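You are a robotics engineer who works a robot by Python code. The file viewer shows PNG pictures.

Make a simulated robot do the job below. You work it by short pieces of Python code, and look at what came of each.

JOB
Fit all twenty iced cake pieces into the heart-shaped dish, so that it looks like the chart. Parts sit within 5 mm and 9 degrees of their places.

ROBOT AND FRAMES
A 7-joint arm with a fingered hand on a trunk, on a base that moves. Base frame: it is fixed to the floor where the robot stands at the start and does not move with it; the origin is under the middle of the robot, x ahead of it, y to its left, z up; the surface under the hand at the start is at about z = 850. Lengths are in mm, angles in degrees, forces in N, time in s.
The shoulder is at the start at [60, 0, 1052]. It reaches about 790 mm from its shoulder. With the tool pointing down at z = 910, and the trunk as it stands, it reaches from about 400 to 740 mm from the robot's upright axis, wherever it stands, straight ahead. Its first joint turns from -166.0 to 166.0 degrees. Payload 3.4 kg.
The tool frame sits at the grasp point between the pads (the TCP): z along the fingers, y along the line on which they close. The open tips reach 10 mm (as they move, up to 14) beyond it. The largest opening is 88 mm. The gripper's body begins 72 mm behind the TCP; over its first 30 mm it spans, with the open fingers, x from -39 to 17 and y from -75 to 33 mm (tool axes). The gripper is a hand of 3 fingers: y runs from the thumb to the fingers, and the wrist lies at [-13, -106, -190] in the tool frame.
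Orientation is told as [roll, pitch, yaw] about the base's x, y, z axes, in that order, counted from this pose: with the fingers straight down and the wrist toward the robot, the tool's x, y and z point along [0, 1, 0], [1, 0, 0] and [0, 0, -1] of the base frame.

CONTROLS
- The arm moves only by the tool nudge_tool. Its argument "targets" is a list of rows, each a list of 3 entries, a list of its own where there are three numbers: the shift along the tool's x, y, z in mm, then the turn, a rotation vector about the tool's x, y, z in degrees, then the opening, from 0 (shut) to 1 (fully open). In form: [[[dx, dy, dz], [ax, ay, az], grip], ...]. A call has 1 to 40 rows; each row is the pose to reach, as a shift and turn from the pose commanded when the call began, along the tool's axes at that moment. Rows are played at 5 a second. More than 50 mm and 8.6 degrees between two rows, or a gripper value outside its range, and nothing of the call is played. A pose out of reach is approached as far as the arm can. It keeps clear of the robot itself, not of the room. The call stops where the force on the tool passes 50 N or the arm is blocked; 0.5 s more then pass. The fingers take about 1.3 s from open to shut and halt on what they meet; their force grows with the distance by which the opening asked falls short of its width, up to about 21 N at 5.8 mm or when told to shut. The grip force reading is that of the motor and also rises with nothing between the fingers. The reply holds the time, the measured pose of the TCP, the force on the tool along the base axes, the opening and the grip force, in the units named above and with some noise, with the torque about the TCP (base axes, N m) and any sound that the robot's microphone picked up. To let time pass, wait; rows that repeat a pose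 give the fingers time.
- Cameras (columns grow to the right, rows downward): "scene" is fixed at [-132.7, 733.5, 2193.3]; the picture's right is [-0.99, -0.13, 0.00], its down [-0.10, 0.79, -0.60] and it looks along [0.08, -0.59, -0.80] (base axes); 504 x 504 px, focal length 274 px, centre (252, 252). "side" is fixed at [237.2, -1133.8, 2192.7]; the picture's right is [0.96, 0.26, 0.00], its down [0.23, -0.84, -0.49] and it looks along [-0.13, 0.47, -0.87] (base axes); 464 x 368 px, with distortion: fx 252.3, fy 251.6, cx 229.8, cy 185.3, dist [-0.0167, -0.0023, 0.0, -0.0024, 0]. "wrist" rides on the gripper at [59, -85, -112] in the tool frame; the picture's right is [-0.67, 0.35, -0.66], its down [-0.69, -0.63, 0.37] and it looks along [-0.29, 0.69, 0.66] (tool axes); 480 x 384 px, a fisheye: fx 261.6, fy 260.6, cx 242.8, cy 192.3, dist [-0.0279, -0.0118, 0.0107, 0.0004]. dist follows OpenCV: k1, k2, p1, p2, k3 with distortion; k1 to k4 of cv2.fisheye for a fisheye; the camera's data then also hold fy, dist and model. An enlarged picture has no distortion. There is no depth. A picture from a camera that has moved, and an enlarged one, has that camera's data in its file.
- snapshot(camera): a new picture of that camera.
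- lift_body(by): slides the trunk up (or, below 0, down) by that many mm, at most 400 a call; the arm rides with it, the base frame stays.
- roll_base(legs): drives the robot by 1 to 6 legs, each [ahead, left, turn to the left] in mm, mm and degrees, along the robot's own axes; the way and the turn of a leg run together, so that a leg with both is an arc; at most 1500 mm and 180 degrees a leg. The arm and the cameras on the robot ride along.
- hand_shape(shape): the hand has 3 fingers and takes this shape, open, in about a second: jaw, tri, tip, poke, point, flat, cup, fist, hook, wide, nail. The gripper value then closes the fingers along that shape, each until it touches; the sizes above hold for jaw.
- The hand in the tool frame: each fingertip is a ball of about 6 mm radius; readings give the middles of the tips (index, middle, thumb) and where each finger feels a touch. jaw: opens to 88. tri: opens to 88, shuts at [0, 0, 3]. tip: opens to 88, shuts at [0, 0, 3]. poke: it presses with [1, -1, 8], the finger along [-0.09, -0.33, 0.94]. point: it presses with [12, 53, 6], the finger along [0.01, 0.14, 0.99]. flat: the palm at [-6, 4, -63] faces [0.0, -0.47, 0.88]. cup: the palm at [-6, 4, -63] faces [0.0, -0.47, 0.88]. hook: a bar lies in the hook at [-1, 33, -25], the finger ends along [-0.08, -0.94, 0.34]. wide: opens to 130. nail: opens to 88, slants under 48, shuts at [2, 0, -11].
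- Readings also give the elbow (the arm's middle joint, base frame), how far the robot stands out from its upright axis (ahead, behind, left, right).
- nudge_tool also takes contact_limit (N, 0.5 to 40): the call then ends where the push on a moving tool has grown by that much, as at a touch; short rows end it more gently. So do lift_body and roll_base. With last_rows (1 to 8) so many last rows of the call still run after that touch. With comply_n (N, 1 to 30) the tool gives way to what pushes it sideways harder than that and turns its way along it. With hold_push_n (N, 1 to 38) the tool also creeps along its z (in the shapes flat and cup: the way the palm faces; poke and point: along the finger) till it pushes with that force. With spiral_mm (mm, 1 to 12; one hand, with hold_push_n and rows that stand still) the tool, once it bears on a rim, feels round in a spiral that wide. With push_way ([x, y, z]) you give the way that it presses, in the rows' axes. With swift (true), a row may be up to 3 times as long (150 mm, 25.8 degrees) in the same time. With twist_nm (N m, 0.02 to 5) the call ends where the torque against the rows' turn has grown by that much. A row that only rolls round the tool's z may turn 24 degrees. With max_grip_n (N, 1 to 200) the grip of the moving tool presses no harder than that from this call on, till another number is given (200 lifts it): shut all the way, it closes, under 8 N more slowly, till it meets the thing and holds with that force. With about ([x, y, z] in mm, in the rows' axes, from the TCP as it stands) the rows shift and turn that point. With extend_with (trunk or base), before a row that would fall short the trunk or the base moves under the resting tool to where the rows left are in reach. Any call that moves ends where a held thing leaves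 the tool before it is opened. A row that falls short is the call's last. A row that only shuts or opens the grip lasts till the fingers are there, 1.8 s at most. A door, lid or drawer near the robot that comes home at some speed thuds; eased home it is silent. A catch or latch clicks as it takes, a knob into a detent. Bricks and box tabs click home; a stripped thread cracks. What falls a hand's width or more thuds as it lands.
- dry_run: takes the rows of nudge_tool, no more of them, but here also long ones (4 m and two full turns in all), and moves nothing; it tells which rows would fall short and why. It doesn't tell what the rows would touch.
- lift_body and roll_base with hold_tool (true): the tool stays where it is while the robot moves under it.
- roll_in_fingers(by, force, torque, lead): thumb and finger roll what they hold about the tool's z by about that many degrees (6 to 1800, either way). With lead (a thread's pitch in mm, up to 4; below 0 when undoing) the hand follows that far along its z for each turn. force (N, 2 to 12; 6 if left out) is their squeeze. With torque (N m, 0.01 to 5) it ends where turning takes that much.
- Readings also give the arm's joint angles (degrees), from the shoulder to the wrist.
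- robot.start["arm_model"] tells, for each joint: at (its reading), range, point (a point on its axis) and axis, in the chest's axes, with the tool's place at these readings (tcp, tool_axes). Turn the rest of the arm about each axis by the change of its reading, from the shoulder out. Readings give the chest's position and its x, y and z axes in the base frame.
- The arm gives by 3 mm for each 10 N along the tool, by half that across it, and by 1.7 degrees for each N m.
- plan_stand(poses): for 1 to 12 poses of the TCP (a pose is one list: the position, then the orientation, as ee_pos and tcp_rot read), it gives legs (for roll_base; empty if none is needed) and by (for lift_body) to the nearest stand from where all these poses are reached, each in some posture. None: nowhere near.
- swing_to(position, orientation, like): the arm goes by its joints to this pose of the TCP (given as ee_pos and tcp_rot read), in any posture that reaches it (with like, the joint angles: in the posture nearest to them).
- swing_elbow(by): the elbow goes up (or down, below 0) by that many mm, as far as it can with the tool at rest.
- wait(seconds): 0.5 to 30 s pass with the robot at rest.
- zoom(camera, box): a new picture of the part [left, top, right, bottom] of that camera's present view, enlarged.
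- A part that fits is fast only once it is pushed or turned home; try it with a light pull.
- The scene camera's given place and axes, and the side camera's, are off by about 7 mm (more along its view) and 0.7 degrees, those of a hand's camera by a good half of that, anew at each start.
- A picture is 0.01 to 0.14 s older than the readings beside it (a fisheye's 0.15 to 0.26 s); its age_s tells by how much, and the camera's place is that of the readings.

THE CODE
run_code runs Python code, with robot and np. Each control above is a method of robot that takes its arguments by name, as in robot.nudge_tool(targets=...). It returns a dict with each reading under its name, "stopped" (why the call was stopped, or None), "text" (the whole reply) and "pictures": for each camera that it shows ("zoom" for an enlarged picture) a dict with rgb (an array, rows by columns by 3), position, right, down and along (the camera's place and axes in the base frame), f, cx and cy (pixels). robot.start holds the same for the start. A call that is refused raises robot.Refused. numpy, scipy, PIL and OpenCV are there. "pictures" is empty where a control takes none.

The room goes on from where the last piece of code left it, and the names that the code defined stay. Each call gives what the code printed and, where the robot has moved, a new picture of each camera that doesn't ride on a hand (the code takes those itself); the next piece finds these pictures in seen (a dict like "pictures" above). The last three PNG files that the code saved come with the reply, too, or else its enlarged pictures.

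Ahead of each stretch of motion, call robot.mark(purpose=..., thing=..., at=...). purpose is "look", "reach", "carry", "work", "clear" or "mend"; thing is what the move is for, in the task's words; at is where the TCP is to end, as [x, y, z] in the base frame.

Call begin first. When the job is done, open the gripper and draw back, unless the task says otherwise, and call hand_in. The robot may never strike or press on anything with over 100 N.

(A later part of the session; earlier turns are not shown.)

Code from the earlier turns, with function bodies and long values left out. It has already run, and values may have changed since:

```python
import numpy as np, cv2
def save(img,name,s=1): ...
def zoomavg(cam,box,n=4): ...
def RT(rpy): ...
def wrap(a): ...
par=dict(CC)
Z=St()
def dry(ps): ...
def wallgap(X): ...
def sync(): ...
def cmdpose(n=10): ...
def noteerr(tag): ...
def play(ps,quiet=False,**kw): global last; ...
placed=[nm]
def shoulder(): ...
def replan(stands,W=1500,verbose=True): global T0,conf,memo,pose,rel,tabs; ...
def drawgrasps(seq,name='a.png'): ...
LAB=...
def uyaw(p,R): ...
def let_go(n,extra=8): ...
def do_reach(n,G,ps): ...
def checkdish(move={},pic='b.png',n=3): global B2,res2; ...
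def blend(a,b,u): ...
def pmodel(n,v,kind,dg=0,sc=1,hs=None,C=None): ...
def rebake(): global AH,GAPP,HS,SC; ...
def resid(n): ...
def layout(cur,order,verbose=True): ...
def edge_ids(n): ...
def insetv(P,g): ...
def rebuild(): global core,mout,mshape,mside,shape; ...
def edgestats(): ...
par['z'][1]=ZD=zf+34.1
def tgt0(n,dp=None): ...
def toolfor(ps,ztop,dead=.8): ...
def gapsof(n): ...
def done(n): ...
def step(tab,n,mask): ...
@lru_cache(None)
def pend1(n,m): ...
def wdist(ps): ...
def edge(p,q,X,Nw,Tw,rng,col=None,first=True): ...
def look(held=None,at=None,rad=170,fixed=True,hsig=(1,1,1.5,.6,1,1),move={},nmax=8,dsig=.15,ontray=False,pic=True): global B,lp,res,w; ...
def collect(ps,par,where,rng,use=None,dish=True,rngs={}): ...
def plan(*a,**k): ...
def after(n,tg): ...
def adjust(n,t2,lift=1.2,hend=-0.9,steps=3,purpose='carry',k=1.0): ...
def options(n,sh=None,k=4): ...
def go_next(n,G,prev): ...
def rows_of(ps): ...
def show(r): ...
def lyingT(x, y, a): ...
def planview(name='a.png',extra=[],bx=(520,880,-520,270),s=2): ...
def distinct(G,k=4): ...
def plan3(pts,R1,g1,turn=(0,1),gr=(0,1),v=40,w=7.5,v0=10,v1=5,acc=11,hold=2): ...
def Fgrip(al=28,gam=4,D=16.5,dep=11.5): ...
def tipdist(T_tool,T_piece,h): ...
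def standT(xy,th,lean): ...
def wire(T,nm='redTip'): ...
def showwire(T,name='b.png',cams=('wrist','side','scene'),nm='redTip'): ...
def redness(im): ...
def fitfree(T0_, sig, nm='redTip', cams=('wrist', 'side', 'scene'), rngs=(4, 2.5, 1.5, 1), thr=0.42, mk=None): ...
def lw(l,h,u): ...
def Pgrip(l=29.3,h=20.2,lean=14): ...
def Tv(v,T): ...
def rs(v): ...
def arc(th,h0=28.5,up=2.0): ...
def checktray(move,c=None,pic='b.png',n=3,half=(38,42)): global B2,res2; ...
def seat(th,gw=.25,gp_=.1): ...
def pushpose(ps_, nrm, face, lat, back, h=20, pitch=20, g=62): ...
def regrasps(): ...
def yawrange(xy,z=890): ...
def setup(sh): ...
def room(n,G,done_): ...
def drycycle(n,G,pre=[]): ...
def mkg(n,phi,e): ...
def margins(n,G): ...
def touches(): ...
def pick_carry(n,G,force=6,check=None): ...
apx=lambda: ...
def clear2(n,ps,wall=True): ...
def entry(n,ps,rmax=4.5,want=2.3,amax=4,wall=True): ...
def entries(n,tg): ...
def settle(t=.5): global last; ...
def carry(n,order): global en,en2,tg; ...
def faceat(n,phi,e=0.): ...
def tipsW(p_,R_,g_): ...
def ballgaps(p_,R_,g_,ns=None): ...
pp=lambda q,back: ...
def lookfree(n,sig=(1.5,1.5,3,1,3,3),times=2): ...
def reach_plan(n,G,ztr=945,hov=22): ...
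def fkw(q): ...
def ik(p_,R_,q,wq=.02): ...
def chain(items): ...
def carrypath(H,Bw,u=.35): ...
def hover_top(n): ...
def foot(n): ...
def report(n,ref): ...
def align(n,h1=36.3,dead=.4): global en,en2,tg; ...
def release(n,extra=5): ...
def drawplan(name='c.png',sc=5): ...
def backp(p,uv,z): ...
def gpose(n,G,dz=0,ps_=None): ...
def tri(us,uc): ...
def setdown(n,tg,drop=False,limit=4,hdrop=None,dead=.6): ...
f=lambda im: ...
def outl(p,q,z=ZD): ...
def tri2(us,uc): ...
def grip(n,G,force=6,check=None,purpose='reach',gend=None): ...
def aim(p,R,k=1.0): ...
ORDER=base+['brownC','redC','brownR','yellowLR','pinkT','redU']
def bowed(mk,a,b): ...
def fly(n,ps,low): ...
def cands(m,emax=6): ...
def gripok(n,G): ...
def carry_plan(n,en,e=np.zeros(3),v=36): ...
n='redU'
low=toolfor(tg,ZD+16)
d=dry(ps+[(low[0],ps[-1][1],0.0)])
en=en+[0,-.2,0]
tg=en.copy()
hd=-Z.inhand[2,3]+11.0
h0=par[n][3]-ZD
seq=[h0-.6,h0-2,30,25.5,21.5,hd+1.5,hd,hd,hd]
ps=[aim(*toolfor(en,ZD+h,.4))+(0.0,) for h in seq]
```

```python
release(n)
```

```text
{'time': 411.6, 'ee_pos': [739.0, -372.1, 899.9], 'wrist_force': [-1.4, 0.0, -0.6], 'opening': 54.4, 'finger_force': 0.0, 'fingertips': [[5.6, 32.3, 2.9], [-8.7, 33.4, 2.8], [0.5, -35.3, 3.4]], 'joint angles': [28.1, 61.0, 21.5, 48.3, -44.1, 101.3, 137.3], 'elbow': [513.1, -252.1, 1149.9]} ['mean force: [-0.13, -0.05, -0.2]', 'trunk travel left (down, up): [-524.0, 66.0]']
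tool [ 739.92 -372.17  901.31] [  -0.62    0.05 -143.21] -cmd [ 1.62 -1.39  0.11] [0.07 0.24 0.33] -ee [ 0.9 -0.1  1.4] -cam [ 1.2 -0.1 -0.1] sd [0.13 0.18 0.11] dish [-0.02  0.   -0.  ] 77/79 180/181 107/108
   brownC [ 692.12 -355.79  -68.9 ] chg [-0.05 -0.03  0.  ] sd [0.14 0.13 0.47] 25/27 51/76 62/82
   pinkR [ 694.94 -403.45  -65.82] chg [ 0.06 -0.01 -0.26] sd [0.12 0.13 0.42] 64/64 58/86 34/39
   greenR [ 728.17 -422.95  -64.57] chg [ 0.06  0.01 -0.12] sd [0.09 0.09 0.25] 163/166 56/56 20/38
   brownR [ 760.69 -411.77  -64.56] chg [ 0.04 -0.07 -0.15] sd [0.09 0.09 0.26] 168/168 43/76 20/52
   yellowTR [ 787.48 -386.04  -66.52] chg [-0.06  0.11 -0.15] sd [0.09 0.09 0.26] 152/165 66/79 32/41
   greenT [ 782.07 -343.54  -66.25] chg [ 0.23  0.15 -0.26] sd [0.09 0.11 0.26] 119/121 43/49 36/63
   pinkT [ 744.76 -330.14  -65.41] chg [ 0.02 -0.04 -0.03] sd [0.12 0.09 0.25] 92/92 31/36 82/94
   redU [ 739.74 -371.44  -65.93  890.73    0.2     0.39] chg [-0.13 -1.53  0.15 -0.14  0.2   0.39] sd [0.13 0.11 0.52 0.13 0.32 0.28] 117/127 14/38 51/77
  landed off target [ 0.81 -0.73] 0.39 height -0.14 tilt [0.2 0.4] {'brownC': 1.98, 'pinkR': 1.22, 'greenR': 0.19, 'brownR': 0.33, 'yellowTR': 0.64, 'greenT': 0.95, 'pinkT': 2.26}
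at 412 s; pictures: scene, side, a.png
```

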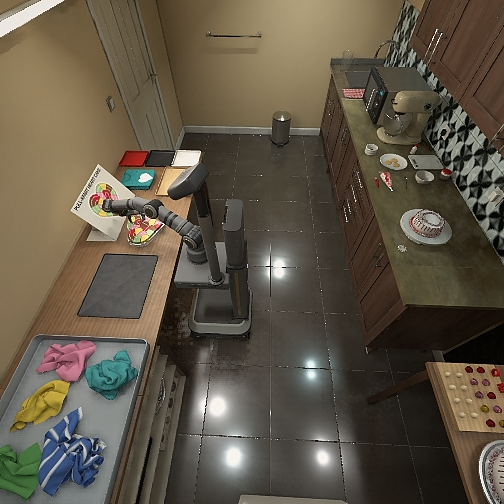

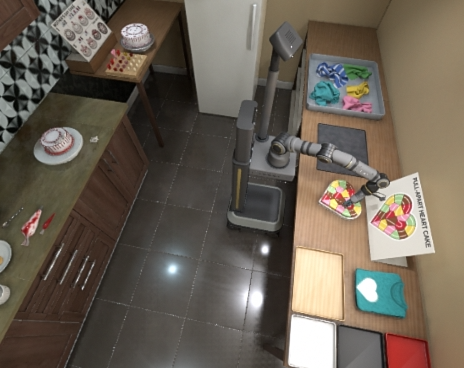

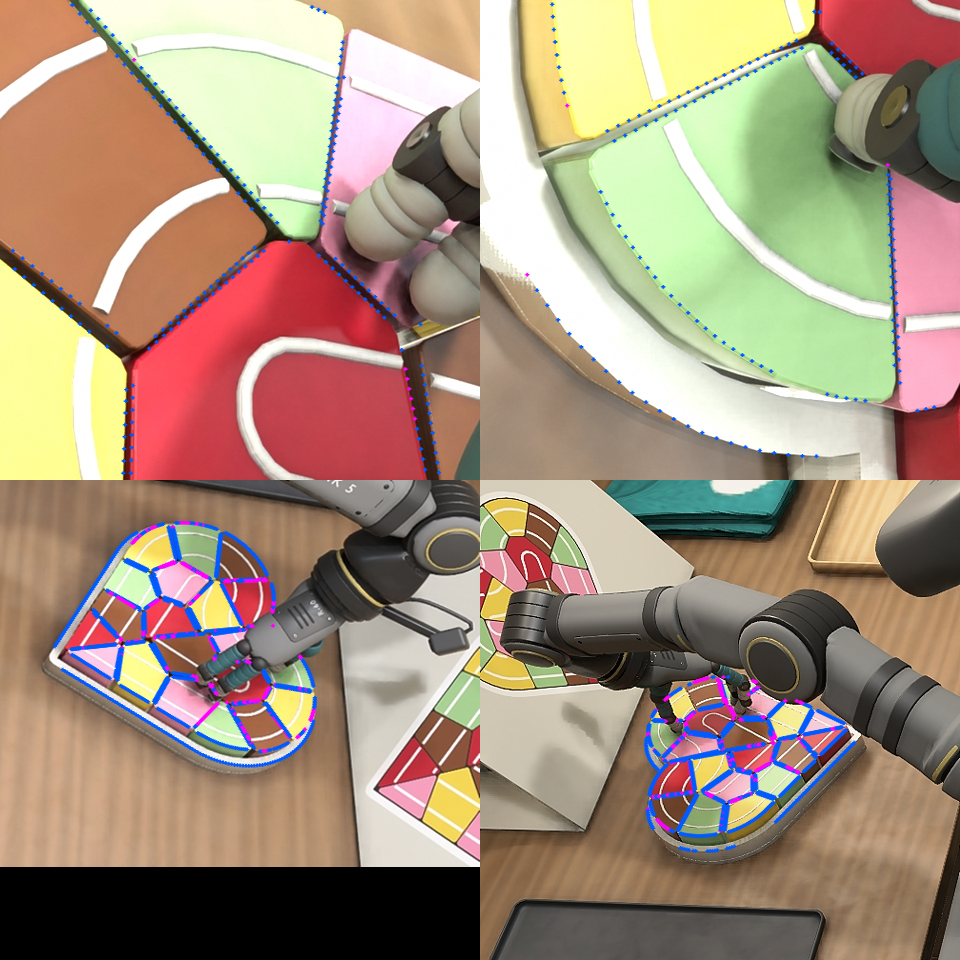

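```python
done(n)
pe=np.array([715.,-190,1010]);Re=RT([0,0,-112])
ps=plan([Z.p+[0,0,60],pe],Re,1.0,turn=(22,5),gr=(20,5),v0=6,v1=4,acc=8);d=dry(ps);print(len(ps),d,wdist(ps).round())
robot.mark(purpose='clear',thing='the heart-shaped dish with all twenty cake pieces',at=pe.tolist())
if 'every' in d: r=play(ps)
checkdish({o:(.4,.4,.8) for o in placed},n=5)
w=robot.snapshot(camera='wrist')['pictures']['wrist'];save(cv2.resize(w['rgb'],None,fx=2.6,fy=2.6,interpolation=cv2.INTER_CUBIC),'a.png')
```

```text
12 every row is in reach [551. 552. 547. 534. 516. 501. 493. 489. 487. 488. 488. 488.]
{'time': 414.1, 'ee_pos': [713.4, -189.6, 1009.7], 'wrist_force': [0.0, -1.6, -0.9], 'opening': 83.1, 'finger_force': 0.0, 'fingertips': [[4.5, 49.2, 2.1], [-10.4, 50.2, 4.0], [-1.2, -50.2, 0.7]], 'joint angles': [19.3, 33.1, 35.2, 78.6, -45.7, 100.3, 134.8], 'elbow': [450.5, -185.3, 1252.5]} ['mean force: [-0.12, 0.77, 0.07]', 'trunk travel left (down, up): [-524.0, 66.0]']
dish [-0.01 -0.04  0.  ]
   yellowTR [ 787.41 -386.02  -66.77] chg [-0.07  0.02 -0.25] sd [0.15 0.16 0.48] 121 89% clear -0.23 off [ 0.8 -0.3  0. ]
   greenR [ 728.31 -423.04  -64.49] chg [ 0.14 -0.09  0.08] sd [0.16 0.16 0.41] 136 93% clear 0.11 off [-0.  -0.3  2.3]
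   pinkTip [ 614.2  -382.24  -67.81] chg [-0.04 -0.01 -0.03] sd [0.14 0.13 0.38] 143 99% clear -0.60 off [-0.7  0.6 -1. ]
   redTip [ 605.12 -359.12  -67.6 ] chg [-0.   -0.   -0.14] sd [0.17 0.15 0.46] 111 98% clear -0.60 off [-1.1 -1.2 -0.8]
   yellowL [ 653.38 -249.46  -66.82] chg [-0.06  0.12  0.12] sd [0.13 0.15 0.41] 171 87% clear -0.20 off [-0.9  0.6 -0. ]
   redT [ 747.74 -282.29  -68.04] chg [-0.09 -0.39  0.13] sd [0.14 0.16 0.45] 160 69% clear -0.11 off [ 0.4  0.4 -1.3]
   brownTL [ 733.21 -241.4   -67.49] chg [0.01 0.1  0.09] sd [0.14 0.15 0.35] 162 90% clear -0.51 off [ 0.3  0.7 -0.7]
   greenT [ 782.24 -343.55  -66.52] chg [ 0.17 -0.01 -0.26] sd [0.15 0.17 0.44] 127 77% clear 0.15 off [ 0.5 -0.3  0.3]
   greenL [ 696.13 -235.52  -67.58] chg [0.04 0.03 0.03] sd [0.12 0.15 0.33] 204 87% clear -0.51 off [ 1.9  0.2 -0.8]
   pinkCL [ 680.52 -280.61  -68.85] chg [ 0.05 -0.34 -0.06] sd [0.16 0.15 0.58] 136 90% clear 0.33 off [-0.2  1.4 -2.1]
   brownLL [ 628.93 -332.91  -69.16] chg [-0.06  0.09  0.02] sd [0.15 0.18 0.5 ] 142 73% clear -0.12 off [-1.1 -0.4 -2.4]
   greenLL [ 637.62 -295.55  -66.5 ] chg [-0.02  0.13 -0.05] sd [0.15 0.14 0.49] 150 98% clear -0.22 off [-1.4 -0.2  0.3]
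   yellowC [ 714.53 -301.39  -68.66] chg [ 0.03 -0.18  0.13] sd [0.12 0.14 0.35] 183 97% clear -0.09 off [ 1.   1.  -1.9]
   pinkR [ 694.74 -403.25  -65.3 ] chg [-0.2   0.21  0.52] sd [0.15 0.14 0.45] 166 89% clear 0.01 off [ 0.  -0.6  1.5]
   brownC [ 692.09 -355.78  -68.68] chg [-0.02  0.01  0.22] sd [0.15 0.14 0.47] 162 89% clear 0.67 off [-0.1  1.3 -1.9]
   redC [ 672.38 -324.4   -68.58] chg [ 0.1   0.11 -0.03] sd [0.16 0.16 0.54] 145 78% clear 0.01 off [-1.2  1.2 -1.8]
   brownR [ 761.13 -411.63  -64.38] chg [0.45 0.14 0.18] sd [0.16 0.16 0.52] 130 78% clear -0.53 off [ 1.2 -0.5  2.4]
   yellowLR [ 652.65 -384.77  -65.96] chg [-0.01 -0.   -0.  ] sd [0.12 0.14 0.38] 193 95% clear 0.43 off [-0.  -0.5  0.8]
   pinkT [ 744.38 -330.32  -65.36] chg [-0.39 -0.18  0.05] sd [0.16 0.13 0.35] 174 92% clear 0.26 off [ 1.1 -0.1  1.4]
   redU [ 739.89 -371.28  -66.07] chg [ 0.15  0.17 -0.14] sd [0.17 0.16 0.61] 155 63% clear 0.41 off [ 1.  -1.2  0.7]
at 414 s; pictures: scene, side, b.png, a.png
```

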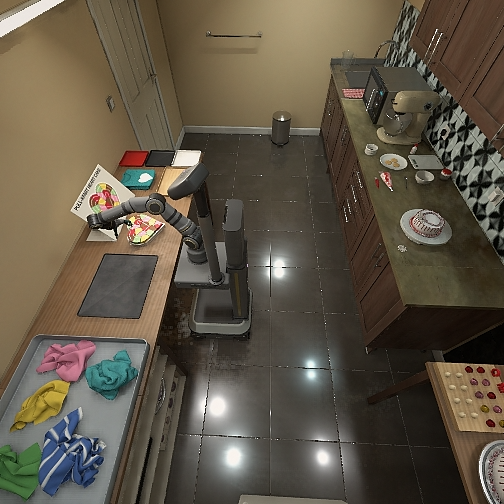

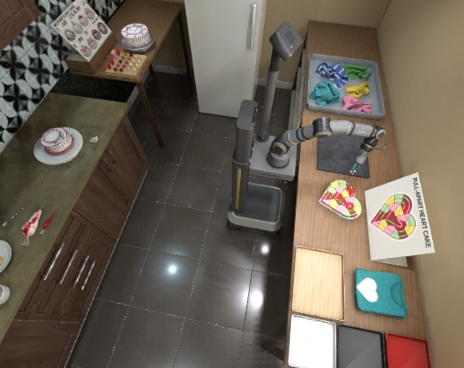

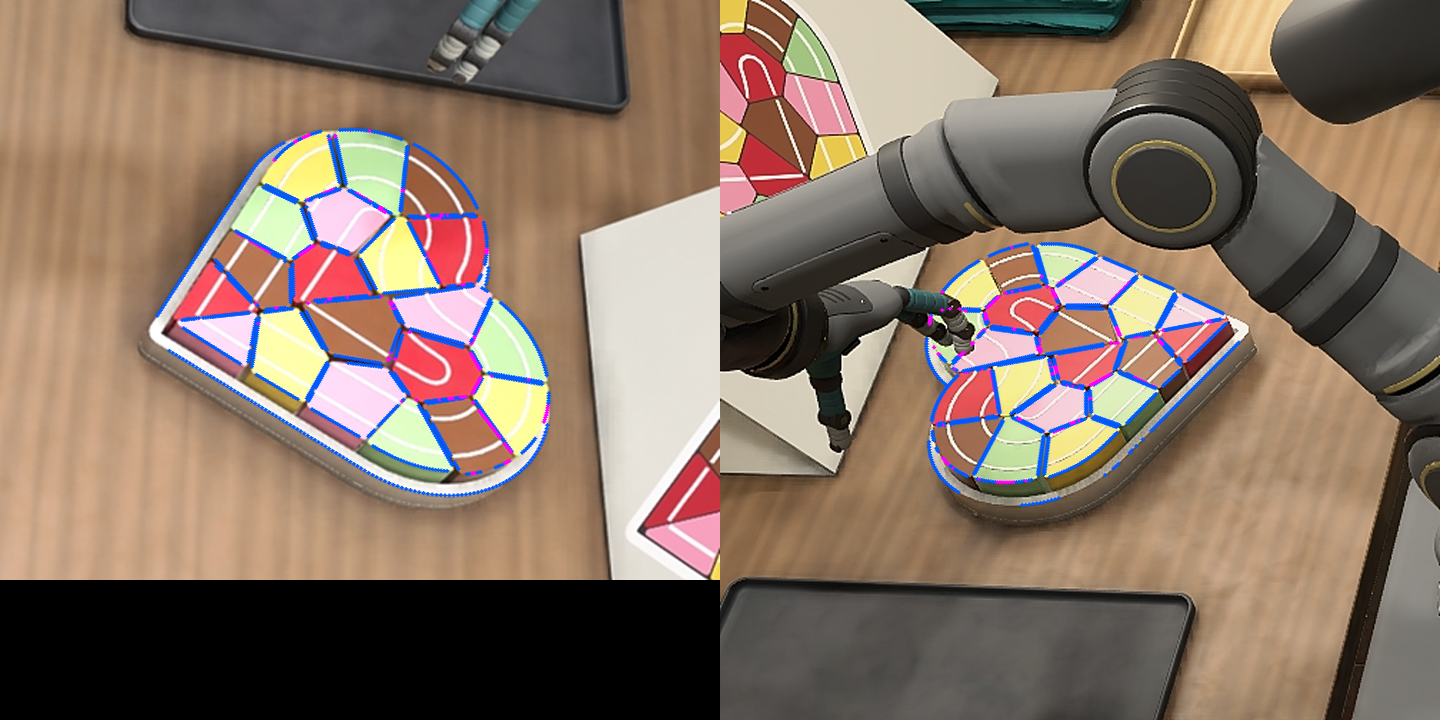

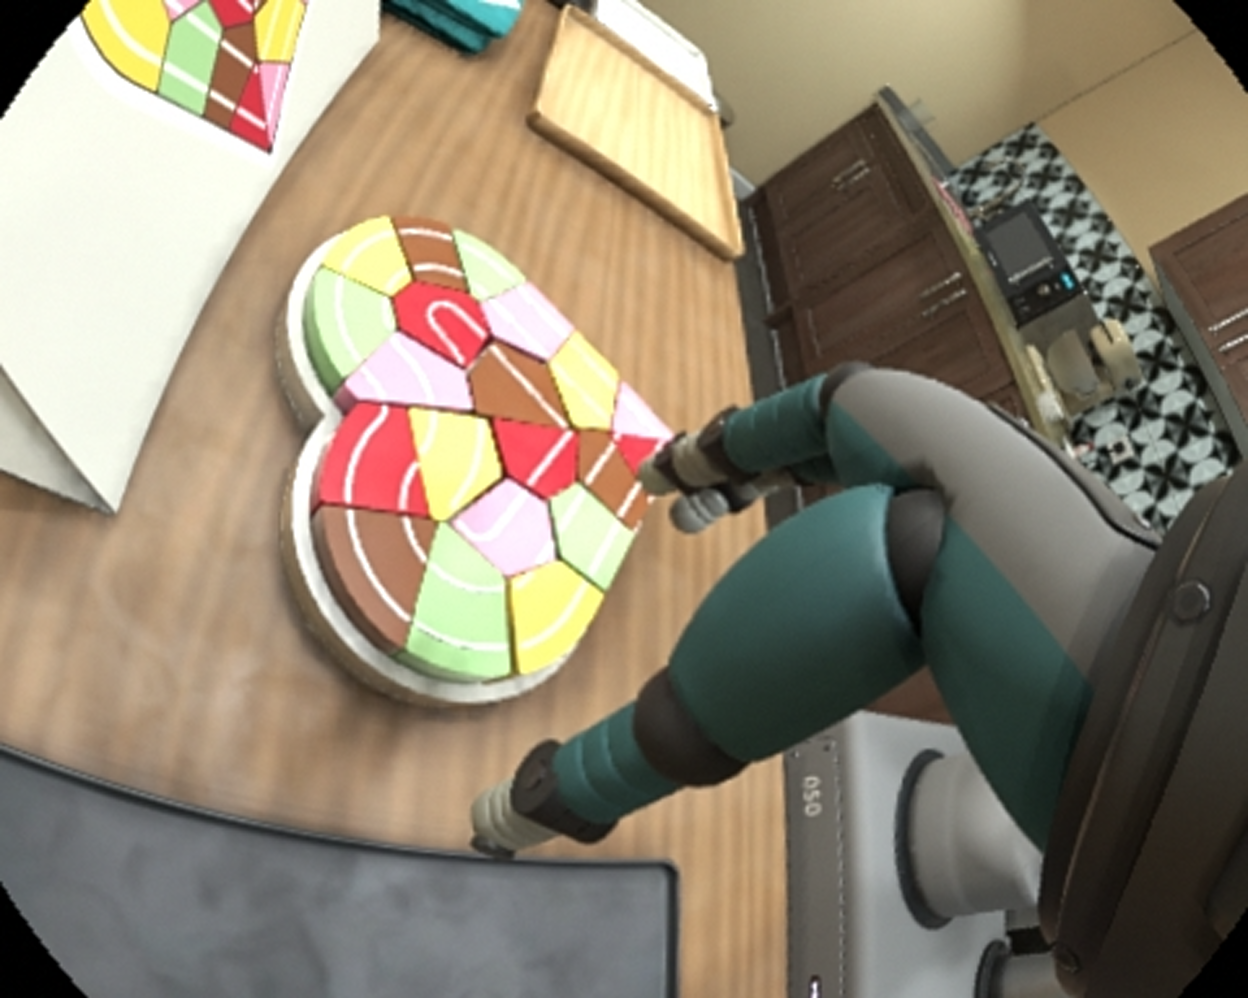

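```python
z=zoomavg('side',[310,165,430,261],4);save(cv2.resize(z['rgb'],None,fx=3,fy=3,interpolation=cv2.INTER_CUBIC),'a.png')
s0=robot.start['pictures']['side']['rgb'];s1=robot.snapshot(camera='side')['pictures']['side']['rgb']
save(cv2.resize(np.hstack([s0[:,270:],s1[:,270:]]),None,fx=3.2,fy=3.2,interpolation=cv2.INTER_CUBIC),'b.png')
print(len(placed),max(np.linalg.norm((par[m][:3]-tgt0(m))[:2]) for m in placed),max(abs(wrap(par[m][2]-tgt0(m)[2])) for m in placed))
```

```text
20 1.8817651063972547 2.4109591357322984
at 414 s; pictures: a.png, b.png
```

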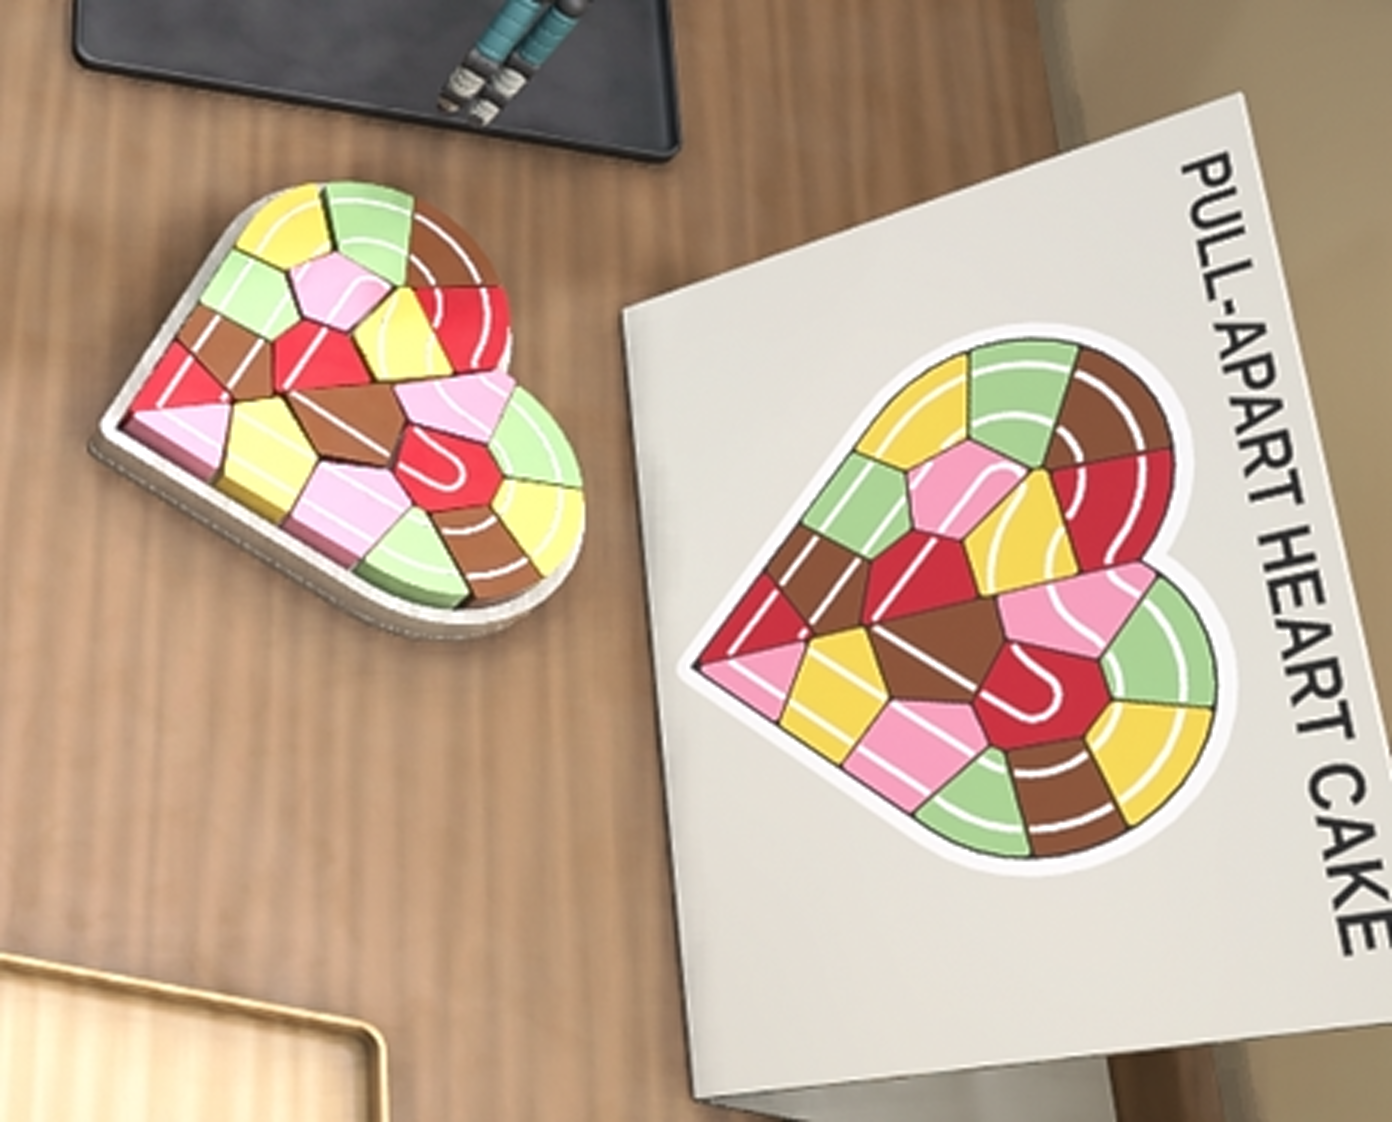

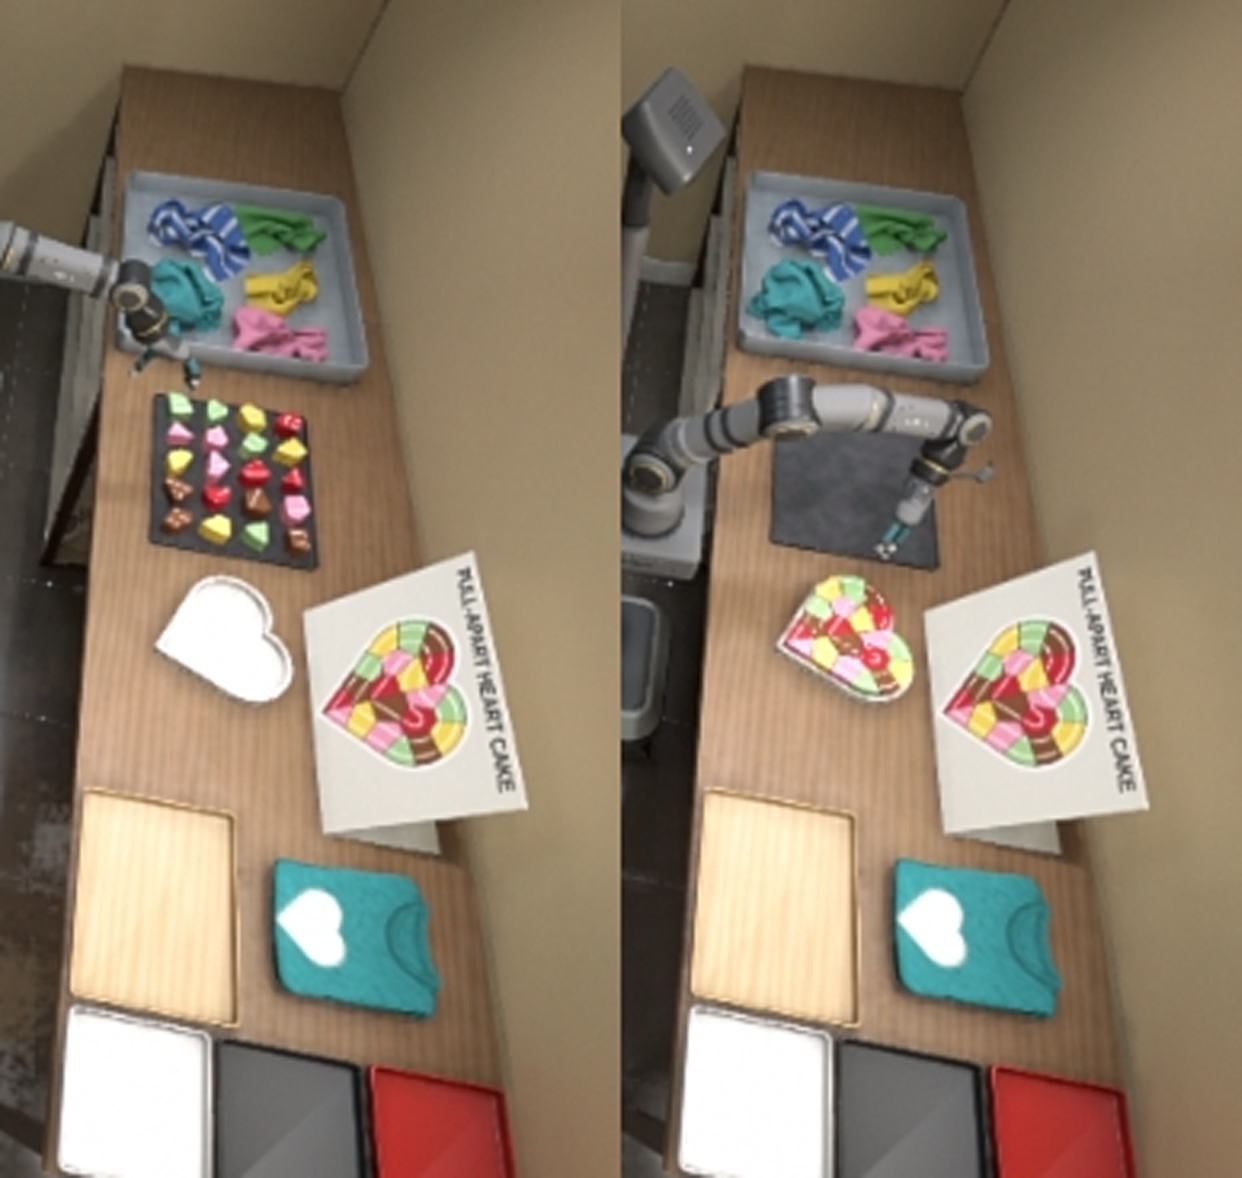

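Request:
hand_in()

```text
Handed in.
```

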